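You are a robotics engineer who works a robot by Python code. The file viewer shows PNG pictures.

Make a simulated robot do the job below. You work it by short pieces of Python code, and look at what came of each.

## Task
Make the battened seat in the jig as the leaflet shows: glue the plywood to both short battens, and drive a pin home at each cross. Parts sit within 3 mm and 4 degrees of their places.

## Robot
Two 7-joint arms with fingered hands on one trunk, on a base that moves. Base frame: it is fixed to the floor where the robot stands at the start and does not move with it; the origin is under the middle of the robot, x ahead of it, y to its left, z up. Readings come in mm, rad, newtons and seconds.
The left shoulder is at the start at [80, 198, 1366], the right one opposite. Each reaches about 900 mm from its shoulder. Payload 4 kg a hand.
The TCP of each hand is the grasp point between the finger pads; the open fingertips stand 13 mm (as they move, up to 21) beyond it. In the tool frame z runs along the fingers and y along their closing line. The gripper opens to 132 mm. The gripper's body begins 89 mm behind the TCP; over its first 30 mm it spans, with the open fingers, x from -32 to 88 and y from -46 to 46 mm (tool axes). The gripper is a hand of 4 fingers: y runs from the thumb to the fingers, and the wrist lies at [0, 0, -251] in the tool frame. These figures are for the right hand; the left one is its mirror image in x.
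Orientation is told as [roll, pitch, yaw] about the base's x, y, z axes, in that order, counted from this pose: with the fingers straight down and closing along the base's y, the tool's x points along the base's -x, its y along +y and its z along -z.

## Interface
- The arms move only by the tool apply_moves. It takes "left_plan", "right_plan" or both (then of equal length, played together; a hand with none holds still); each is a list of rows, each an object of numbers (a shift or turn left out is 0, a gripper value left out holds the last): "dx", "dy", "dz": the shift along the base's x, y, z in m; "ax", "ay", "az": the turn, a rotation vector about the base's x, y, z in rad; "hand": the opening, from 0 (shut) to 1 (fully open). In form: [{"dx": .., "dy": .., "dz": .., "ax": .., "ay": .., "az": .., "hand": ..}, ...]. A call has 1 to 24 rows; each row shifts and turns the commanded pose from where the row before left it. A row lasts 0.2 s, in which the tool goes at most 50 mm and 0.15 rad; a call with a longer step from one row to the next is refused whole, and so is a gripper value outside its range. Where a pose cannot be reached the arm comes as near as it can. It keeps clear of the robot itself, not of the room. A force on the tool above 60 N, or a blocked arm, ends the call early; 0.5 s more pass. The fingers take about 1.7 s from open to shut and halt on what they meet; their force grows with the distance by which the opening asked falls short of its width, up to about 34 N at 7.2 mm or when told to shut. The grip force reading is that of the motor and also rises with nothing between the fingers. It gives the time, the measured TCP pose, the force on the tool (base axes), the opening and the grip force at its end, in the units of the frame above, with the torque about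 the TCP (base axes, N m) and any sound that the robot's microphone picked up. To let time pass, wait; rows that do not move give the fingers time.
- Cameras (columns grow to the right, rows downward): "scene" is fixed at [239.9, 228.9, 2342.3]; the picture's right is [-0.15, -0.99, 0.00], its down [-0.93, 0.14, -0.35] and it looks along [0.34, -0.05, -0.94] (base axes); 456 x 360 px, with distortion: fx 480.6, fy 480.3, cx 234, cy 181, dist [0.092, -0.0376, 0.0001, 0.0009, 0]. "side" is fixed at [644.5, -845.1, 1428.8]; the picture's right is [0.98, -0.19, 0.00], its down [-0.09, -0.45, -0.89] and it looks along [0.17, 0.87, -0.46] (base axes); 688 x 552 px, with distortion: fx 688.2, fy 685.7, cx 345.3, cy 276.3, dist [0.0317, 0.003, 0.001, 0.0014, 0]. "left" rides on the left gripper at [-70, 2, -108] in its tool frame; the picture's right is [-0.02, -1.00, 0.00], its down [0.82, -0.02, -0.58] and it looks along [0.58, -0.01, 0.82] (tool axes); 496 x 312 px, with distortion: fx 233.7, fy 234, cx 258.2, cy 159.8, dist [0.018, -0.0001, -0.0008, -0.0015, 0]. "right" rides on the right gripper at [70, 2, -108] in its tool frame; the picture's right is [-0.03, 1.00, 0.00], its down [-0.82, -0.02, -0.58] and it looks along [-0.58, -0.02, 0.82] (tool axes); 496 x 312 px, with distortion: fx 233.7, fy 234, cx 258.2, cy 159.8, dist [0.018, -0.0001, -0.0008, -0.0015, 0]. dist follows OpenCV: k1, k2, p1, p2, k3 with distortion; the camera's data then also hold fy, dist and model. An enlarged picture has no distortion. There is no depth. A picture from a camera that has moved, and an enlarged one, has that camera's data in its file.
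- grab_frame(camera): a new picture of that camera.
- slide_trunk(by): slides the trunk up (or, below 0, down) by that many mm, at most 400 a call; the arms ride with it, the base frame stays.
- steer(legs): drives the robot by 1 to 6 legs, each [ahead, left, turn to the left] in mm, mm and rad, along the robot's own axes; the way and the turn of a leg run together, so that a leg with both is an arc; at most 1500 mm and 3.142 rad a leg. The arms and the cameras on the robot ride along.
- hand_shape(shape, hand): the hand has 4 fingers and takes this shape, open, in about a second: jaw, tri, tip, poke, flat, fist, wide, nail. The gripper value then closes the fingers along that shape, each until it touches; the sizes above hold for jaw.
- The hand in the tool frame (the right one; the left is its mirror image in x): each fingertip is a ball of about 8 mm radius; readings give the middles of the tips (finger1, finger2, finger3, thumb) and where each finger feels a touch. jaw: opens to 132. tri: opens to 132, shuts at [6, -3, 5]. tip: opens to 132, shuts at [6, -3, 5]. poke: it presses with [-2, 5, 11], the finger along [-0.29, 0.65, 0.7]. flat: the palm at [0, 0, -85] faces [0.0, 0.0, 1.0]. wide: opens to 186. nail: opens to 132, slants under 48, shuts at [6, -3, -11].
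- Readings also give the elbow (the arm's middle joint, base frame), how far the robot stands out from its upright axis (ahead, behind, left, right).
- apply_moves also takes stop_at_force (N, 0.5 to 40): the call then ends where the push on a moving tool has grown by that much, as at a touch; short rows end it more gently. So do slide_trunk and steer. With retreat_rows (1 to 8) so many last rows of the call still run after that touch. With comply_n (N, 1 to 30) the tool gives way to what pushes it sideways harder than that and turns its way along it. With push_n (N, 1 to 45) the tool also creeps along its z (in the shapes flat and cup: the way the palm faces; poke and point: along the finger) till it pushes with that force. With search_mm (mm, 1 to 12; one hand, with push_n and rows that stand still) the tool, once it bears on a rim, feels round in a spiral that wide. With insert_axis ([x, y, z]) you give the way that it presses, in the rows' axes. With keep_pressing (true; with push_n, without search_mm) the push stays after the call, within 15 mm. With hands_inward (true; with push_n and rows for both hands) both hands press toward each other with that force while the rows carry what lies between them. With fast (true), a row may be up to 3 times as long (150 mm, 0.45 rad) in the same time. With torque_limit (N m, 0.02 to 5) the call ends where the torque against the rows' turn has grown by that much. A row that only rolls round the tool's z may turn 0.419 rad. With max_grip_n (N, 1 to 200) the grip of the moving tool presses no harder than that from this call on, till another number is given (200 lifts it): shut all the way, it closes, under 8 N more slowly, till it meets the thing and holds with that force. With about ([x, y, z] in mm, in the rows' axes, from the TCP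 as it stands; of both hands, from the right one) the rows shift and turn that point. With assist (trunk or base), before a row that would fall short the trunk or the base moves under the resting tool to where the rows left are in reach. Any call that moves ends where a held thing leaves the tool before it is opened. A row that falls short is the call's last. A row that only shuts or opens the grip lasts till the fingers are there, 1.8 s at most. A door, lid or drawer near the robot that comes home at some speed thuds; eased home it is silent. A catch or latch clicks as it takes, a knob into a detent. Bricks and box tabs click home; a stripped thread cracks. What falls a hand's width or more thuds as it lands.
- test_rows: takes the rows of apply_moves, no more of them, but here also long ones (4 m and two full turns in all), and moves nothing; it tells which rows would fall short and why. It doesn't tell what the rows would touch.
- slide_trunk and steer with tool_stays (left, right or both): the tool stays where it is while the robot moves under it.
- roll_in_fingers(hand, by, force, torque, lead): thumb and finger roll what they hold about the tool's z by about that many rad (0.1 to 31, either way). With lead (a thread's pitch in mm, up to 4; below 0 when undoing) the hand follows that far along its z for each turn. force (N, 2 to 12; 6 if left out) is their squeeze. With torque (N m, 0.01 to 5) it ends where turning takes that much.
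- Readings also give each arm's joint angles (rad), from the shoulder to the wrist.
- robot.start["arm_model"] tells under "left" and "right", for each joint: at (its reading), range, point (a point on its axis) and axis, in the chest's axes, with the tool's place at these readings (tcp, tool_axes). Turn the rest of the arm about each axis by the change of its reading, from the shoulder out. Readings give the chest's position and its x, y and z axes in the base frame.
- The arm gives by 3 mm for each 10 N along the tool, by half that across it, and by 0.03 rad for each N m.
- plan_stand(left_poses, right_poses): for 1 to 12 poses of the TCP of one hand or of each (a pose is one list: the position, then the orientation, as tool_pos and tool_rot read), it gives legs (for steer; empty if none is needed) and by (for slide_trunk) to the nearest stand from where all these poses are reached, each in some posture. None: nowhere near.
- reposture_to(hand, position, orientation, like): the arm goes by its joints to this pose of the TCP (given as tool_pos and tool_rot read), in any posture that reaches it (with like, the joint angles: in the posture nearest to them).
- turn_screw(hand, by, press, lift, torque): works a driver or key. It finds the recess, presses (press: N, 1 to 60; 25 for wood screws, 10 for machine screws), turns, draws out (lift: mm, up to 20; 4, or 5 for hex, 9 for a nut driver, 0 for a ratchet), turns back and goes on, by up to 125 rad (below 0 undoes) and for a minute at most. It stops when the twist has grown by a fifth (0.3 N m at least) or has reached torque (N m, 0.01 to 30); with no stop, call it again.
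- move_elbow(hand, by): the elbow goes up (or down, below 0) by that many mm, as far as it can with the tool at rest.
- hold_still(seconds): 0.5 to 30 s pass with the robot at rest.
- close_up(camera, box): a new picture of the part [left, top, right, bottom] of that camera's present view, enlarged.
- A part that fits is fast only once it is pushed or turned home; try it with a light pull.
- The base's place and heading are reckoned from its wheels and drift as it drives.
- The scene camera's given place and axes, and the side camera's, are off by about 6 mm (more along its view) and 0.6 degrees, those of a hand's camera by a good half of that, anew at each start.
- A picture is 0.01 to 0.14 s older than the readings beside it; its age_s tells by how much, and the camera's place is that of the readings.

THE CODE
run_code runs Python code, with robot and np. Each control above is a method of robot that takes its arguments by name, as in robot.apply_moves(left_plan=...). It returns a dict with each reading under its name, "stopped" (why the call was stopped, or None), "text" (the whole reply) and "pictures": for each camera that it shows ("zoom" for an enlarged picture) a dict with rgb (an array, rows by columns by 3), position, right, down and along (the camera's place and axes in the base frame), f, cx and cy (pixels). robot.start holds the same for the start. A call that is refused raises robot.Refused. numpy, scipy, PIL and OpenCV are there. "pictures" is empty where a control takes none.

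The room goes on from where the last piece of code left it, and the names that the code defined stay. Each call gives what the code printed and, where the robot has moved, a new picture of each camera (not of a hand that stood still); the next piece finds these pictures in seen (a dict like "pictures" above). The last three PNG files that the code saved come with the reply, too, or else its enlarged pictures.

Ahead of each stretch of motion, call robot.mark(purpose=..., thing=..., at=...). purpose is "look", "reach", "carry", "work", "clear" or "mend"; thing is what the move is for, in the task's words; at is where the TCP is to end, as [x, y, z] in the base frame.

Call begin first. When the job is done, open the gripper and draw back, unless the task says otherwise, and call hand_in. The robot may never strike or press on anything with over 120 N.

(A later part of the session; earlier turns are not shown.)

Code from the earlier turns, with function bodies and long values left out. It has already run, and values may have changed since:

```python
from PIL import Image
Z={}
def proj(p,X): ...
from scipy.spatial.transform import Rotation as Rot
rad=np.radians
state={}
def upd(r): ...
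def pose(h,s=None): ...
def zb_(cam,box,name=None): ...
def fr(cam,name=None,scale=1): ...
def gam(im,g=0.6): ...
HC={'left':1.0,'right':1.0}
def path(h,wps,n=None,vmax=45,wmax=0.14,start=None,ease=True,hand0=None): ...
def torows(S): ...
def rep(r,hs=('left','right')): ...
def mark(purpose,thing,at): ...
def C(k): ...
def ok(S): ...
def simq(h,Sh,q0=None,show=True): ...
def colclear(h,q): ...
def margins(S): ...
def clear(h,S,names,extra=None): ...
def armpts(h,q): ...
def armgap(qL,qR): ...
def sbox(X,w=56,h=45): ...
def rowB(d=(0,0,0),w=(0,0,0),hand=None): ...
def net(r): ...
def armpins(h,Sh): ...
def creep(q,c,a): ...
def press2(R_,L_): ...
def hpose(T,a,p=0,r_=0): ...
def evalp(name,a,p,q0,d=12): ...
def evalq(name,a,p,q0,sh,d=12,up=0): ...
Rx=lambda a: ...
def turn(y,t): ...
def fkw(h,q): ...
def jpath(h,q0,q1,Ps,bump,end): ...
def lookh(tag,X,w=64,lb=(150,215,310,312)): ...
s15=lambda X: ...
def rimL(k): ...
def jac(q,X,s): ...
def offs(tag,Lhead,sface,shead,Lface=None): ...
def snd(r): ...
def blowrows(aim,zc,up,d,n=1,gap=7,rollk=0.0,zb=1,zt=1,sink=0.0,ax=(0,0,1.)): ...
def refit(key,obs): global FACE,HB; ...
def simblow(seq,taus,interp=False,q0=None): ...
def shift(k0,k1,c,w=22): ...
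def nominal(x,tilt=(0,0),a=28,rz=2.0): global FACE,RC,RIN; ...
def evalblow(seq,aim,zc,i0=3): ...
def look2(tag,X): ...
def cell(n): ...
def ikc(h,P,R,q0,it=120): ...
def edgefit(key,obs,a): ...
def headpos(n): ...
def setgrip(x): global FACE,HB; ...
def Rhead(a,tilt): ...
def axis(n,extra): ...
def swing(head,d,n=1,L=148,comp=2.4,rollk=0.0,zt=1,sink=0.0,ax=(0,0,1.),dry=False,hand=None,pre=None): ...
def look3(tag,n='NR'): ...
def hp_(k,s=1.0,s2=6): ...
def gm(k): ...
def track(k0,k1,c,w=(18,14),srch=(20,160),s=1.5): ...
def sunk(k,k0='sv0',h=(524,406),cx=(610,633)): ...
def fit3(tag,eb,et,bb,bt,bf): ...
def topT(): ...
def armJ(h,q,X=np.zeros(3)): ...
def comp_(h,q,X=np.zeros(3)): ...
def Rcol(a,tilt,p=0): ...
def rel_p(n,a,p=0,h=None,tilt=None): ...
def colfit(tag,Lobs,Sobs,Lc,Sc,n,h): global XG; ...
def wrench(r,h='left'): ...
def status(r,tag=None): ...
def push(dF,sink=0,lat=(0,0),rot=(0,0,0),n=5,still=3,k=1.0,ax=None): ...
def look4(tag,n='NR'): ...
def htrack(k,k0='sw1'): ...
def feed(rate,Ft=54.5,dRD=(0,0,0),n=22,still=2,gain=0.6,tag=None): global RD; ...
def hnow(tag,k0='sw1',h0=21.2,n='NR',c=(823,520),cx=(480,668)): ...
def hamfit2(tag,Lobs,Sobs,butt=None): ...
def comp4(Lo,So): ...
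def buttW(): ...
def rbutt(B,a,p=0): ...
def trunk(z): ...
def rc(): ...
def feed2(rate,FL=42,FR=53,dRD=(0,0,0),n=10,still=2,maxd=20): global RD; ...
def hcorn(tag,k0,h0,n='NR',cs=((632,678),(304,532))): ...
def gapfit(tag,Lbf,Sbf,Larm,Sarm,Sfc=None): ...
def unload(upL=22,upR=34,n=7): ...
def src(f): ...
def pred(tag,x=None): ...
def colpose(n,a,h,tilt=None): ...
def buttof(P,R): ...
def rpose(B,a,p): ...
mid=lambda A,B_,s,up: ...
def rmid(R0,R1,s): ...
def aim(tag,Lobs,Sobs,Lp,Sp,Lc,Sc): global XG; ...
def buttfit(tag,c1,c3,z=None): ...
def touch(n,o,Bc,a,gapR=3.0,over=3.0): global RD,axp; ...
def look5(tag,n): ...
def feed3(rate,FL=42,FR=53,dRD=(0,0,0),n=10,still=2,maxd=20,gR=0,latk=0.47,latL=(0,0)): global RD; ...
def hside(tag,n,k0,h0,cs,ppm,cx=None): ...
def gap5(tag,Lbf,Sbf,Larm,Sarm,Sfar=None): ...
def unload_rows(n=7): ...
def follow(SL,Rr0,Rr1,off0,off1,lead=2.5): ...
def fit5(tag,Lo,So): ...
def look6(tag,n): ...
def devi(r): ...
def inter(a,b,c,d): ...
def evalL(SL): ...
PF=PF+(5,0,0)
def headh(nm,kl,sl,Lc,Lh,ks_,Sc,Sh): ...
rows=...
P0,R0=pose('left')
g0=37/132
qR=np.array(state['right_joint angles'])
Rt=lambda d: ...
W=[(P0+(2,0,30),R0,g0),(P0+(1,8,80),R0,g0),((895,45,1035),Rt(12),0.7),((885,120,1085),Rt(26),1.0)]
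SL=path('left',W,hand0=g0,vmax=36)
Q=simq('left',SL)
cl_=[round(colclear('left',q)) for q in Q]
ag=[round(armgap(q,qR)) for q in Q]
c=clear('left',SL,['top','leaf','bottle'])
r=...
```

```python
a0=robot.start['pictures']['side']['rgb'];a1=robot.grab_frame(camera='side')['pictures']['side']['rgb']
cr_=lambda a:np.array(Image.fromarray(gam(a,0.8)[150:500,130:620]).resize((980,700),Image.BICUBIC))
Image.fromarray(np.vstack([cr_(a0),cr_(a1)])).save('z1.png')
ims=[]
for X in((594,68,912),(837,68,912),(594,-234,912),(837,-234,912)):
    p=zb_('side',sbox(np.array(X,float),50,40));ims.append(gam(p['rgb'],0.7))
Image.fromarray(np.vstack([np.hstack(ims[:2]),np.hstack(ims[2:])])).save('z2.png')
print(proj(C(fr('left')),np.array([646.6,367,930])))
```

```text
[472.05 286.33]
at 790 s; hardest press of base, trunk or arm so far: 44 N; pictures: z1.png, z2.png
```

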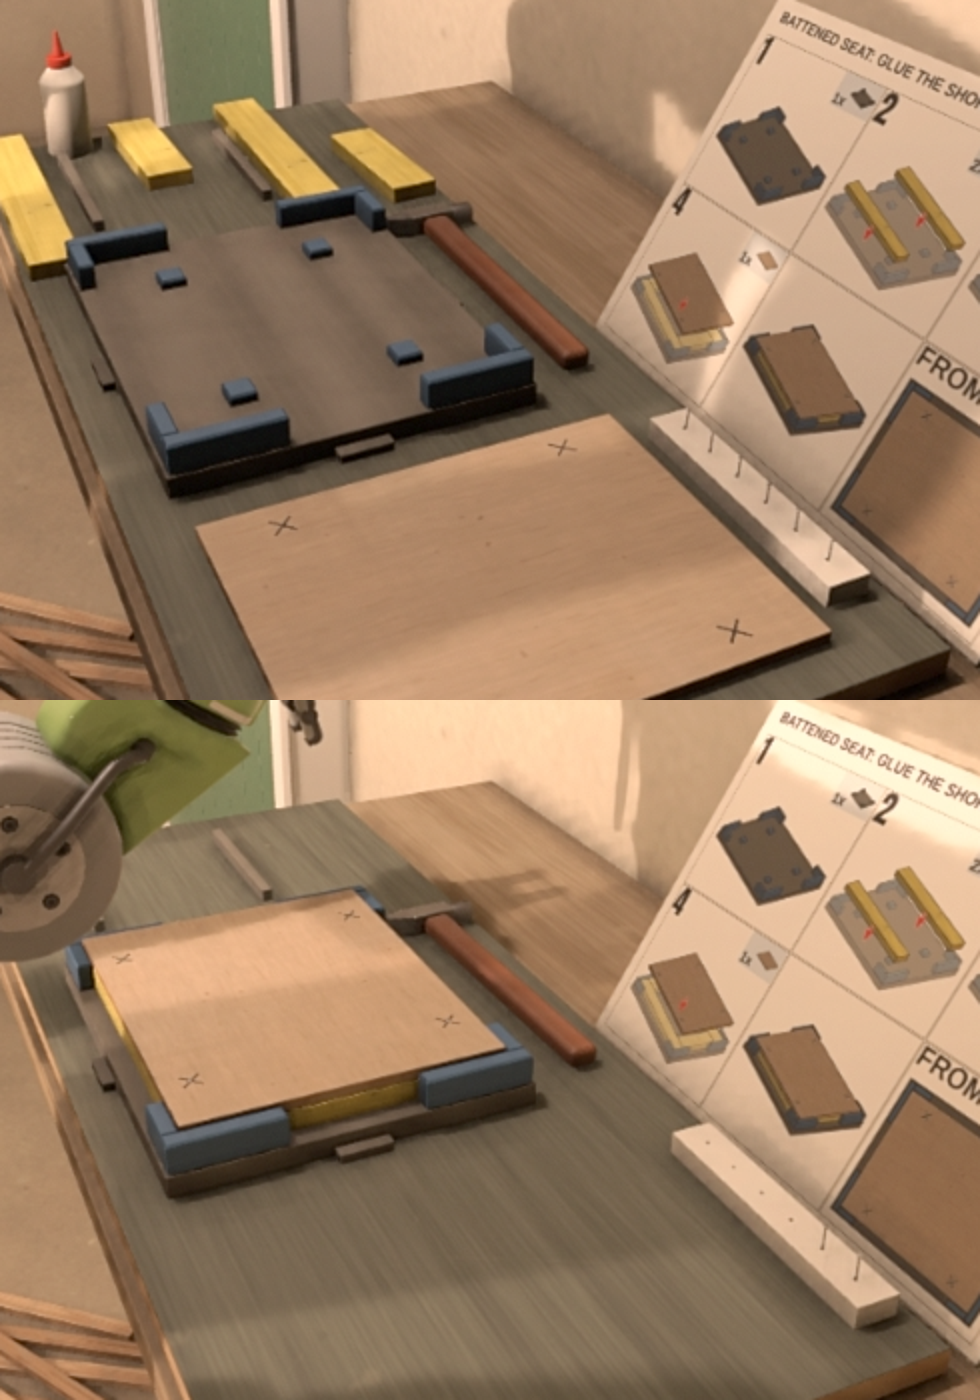

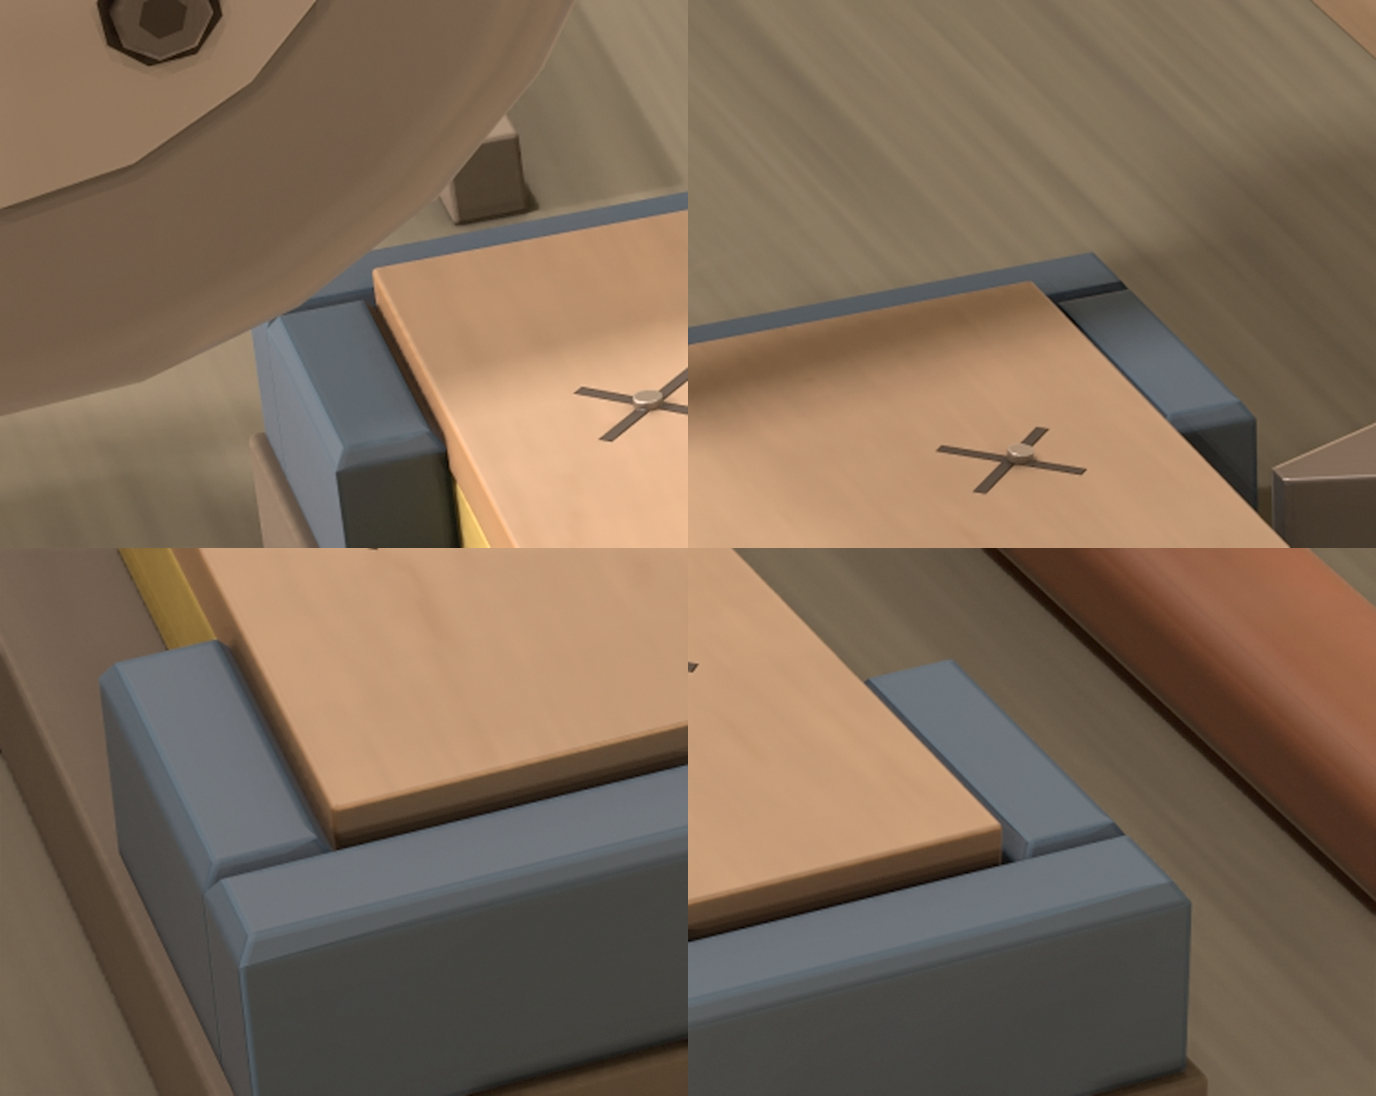

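Request:
hand_in()

```text
Handed in.
```

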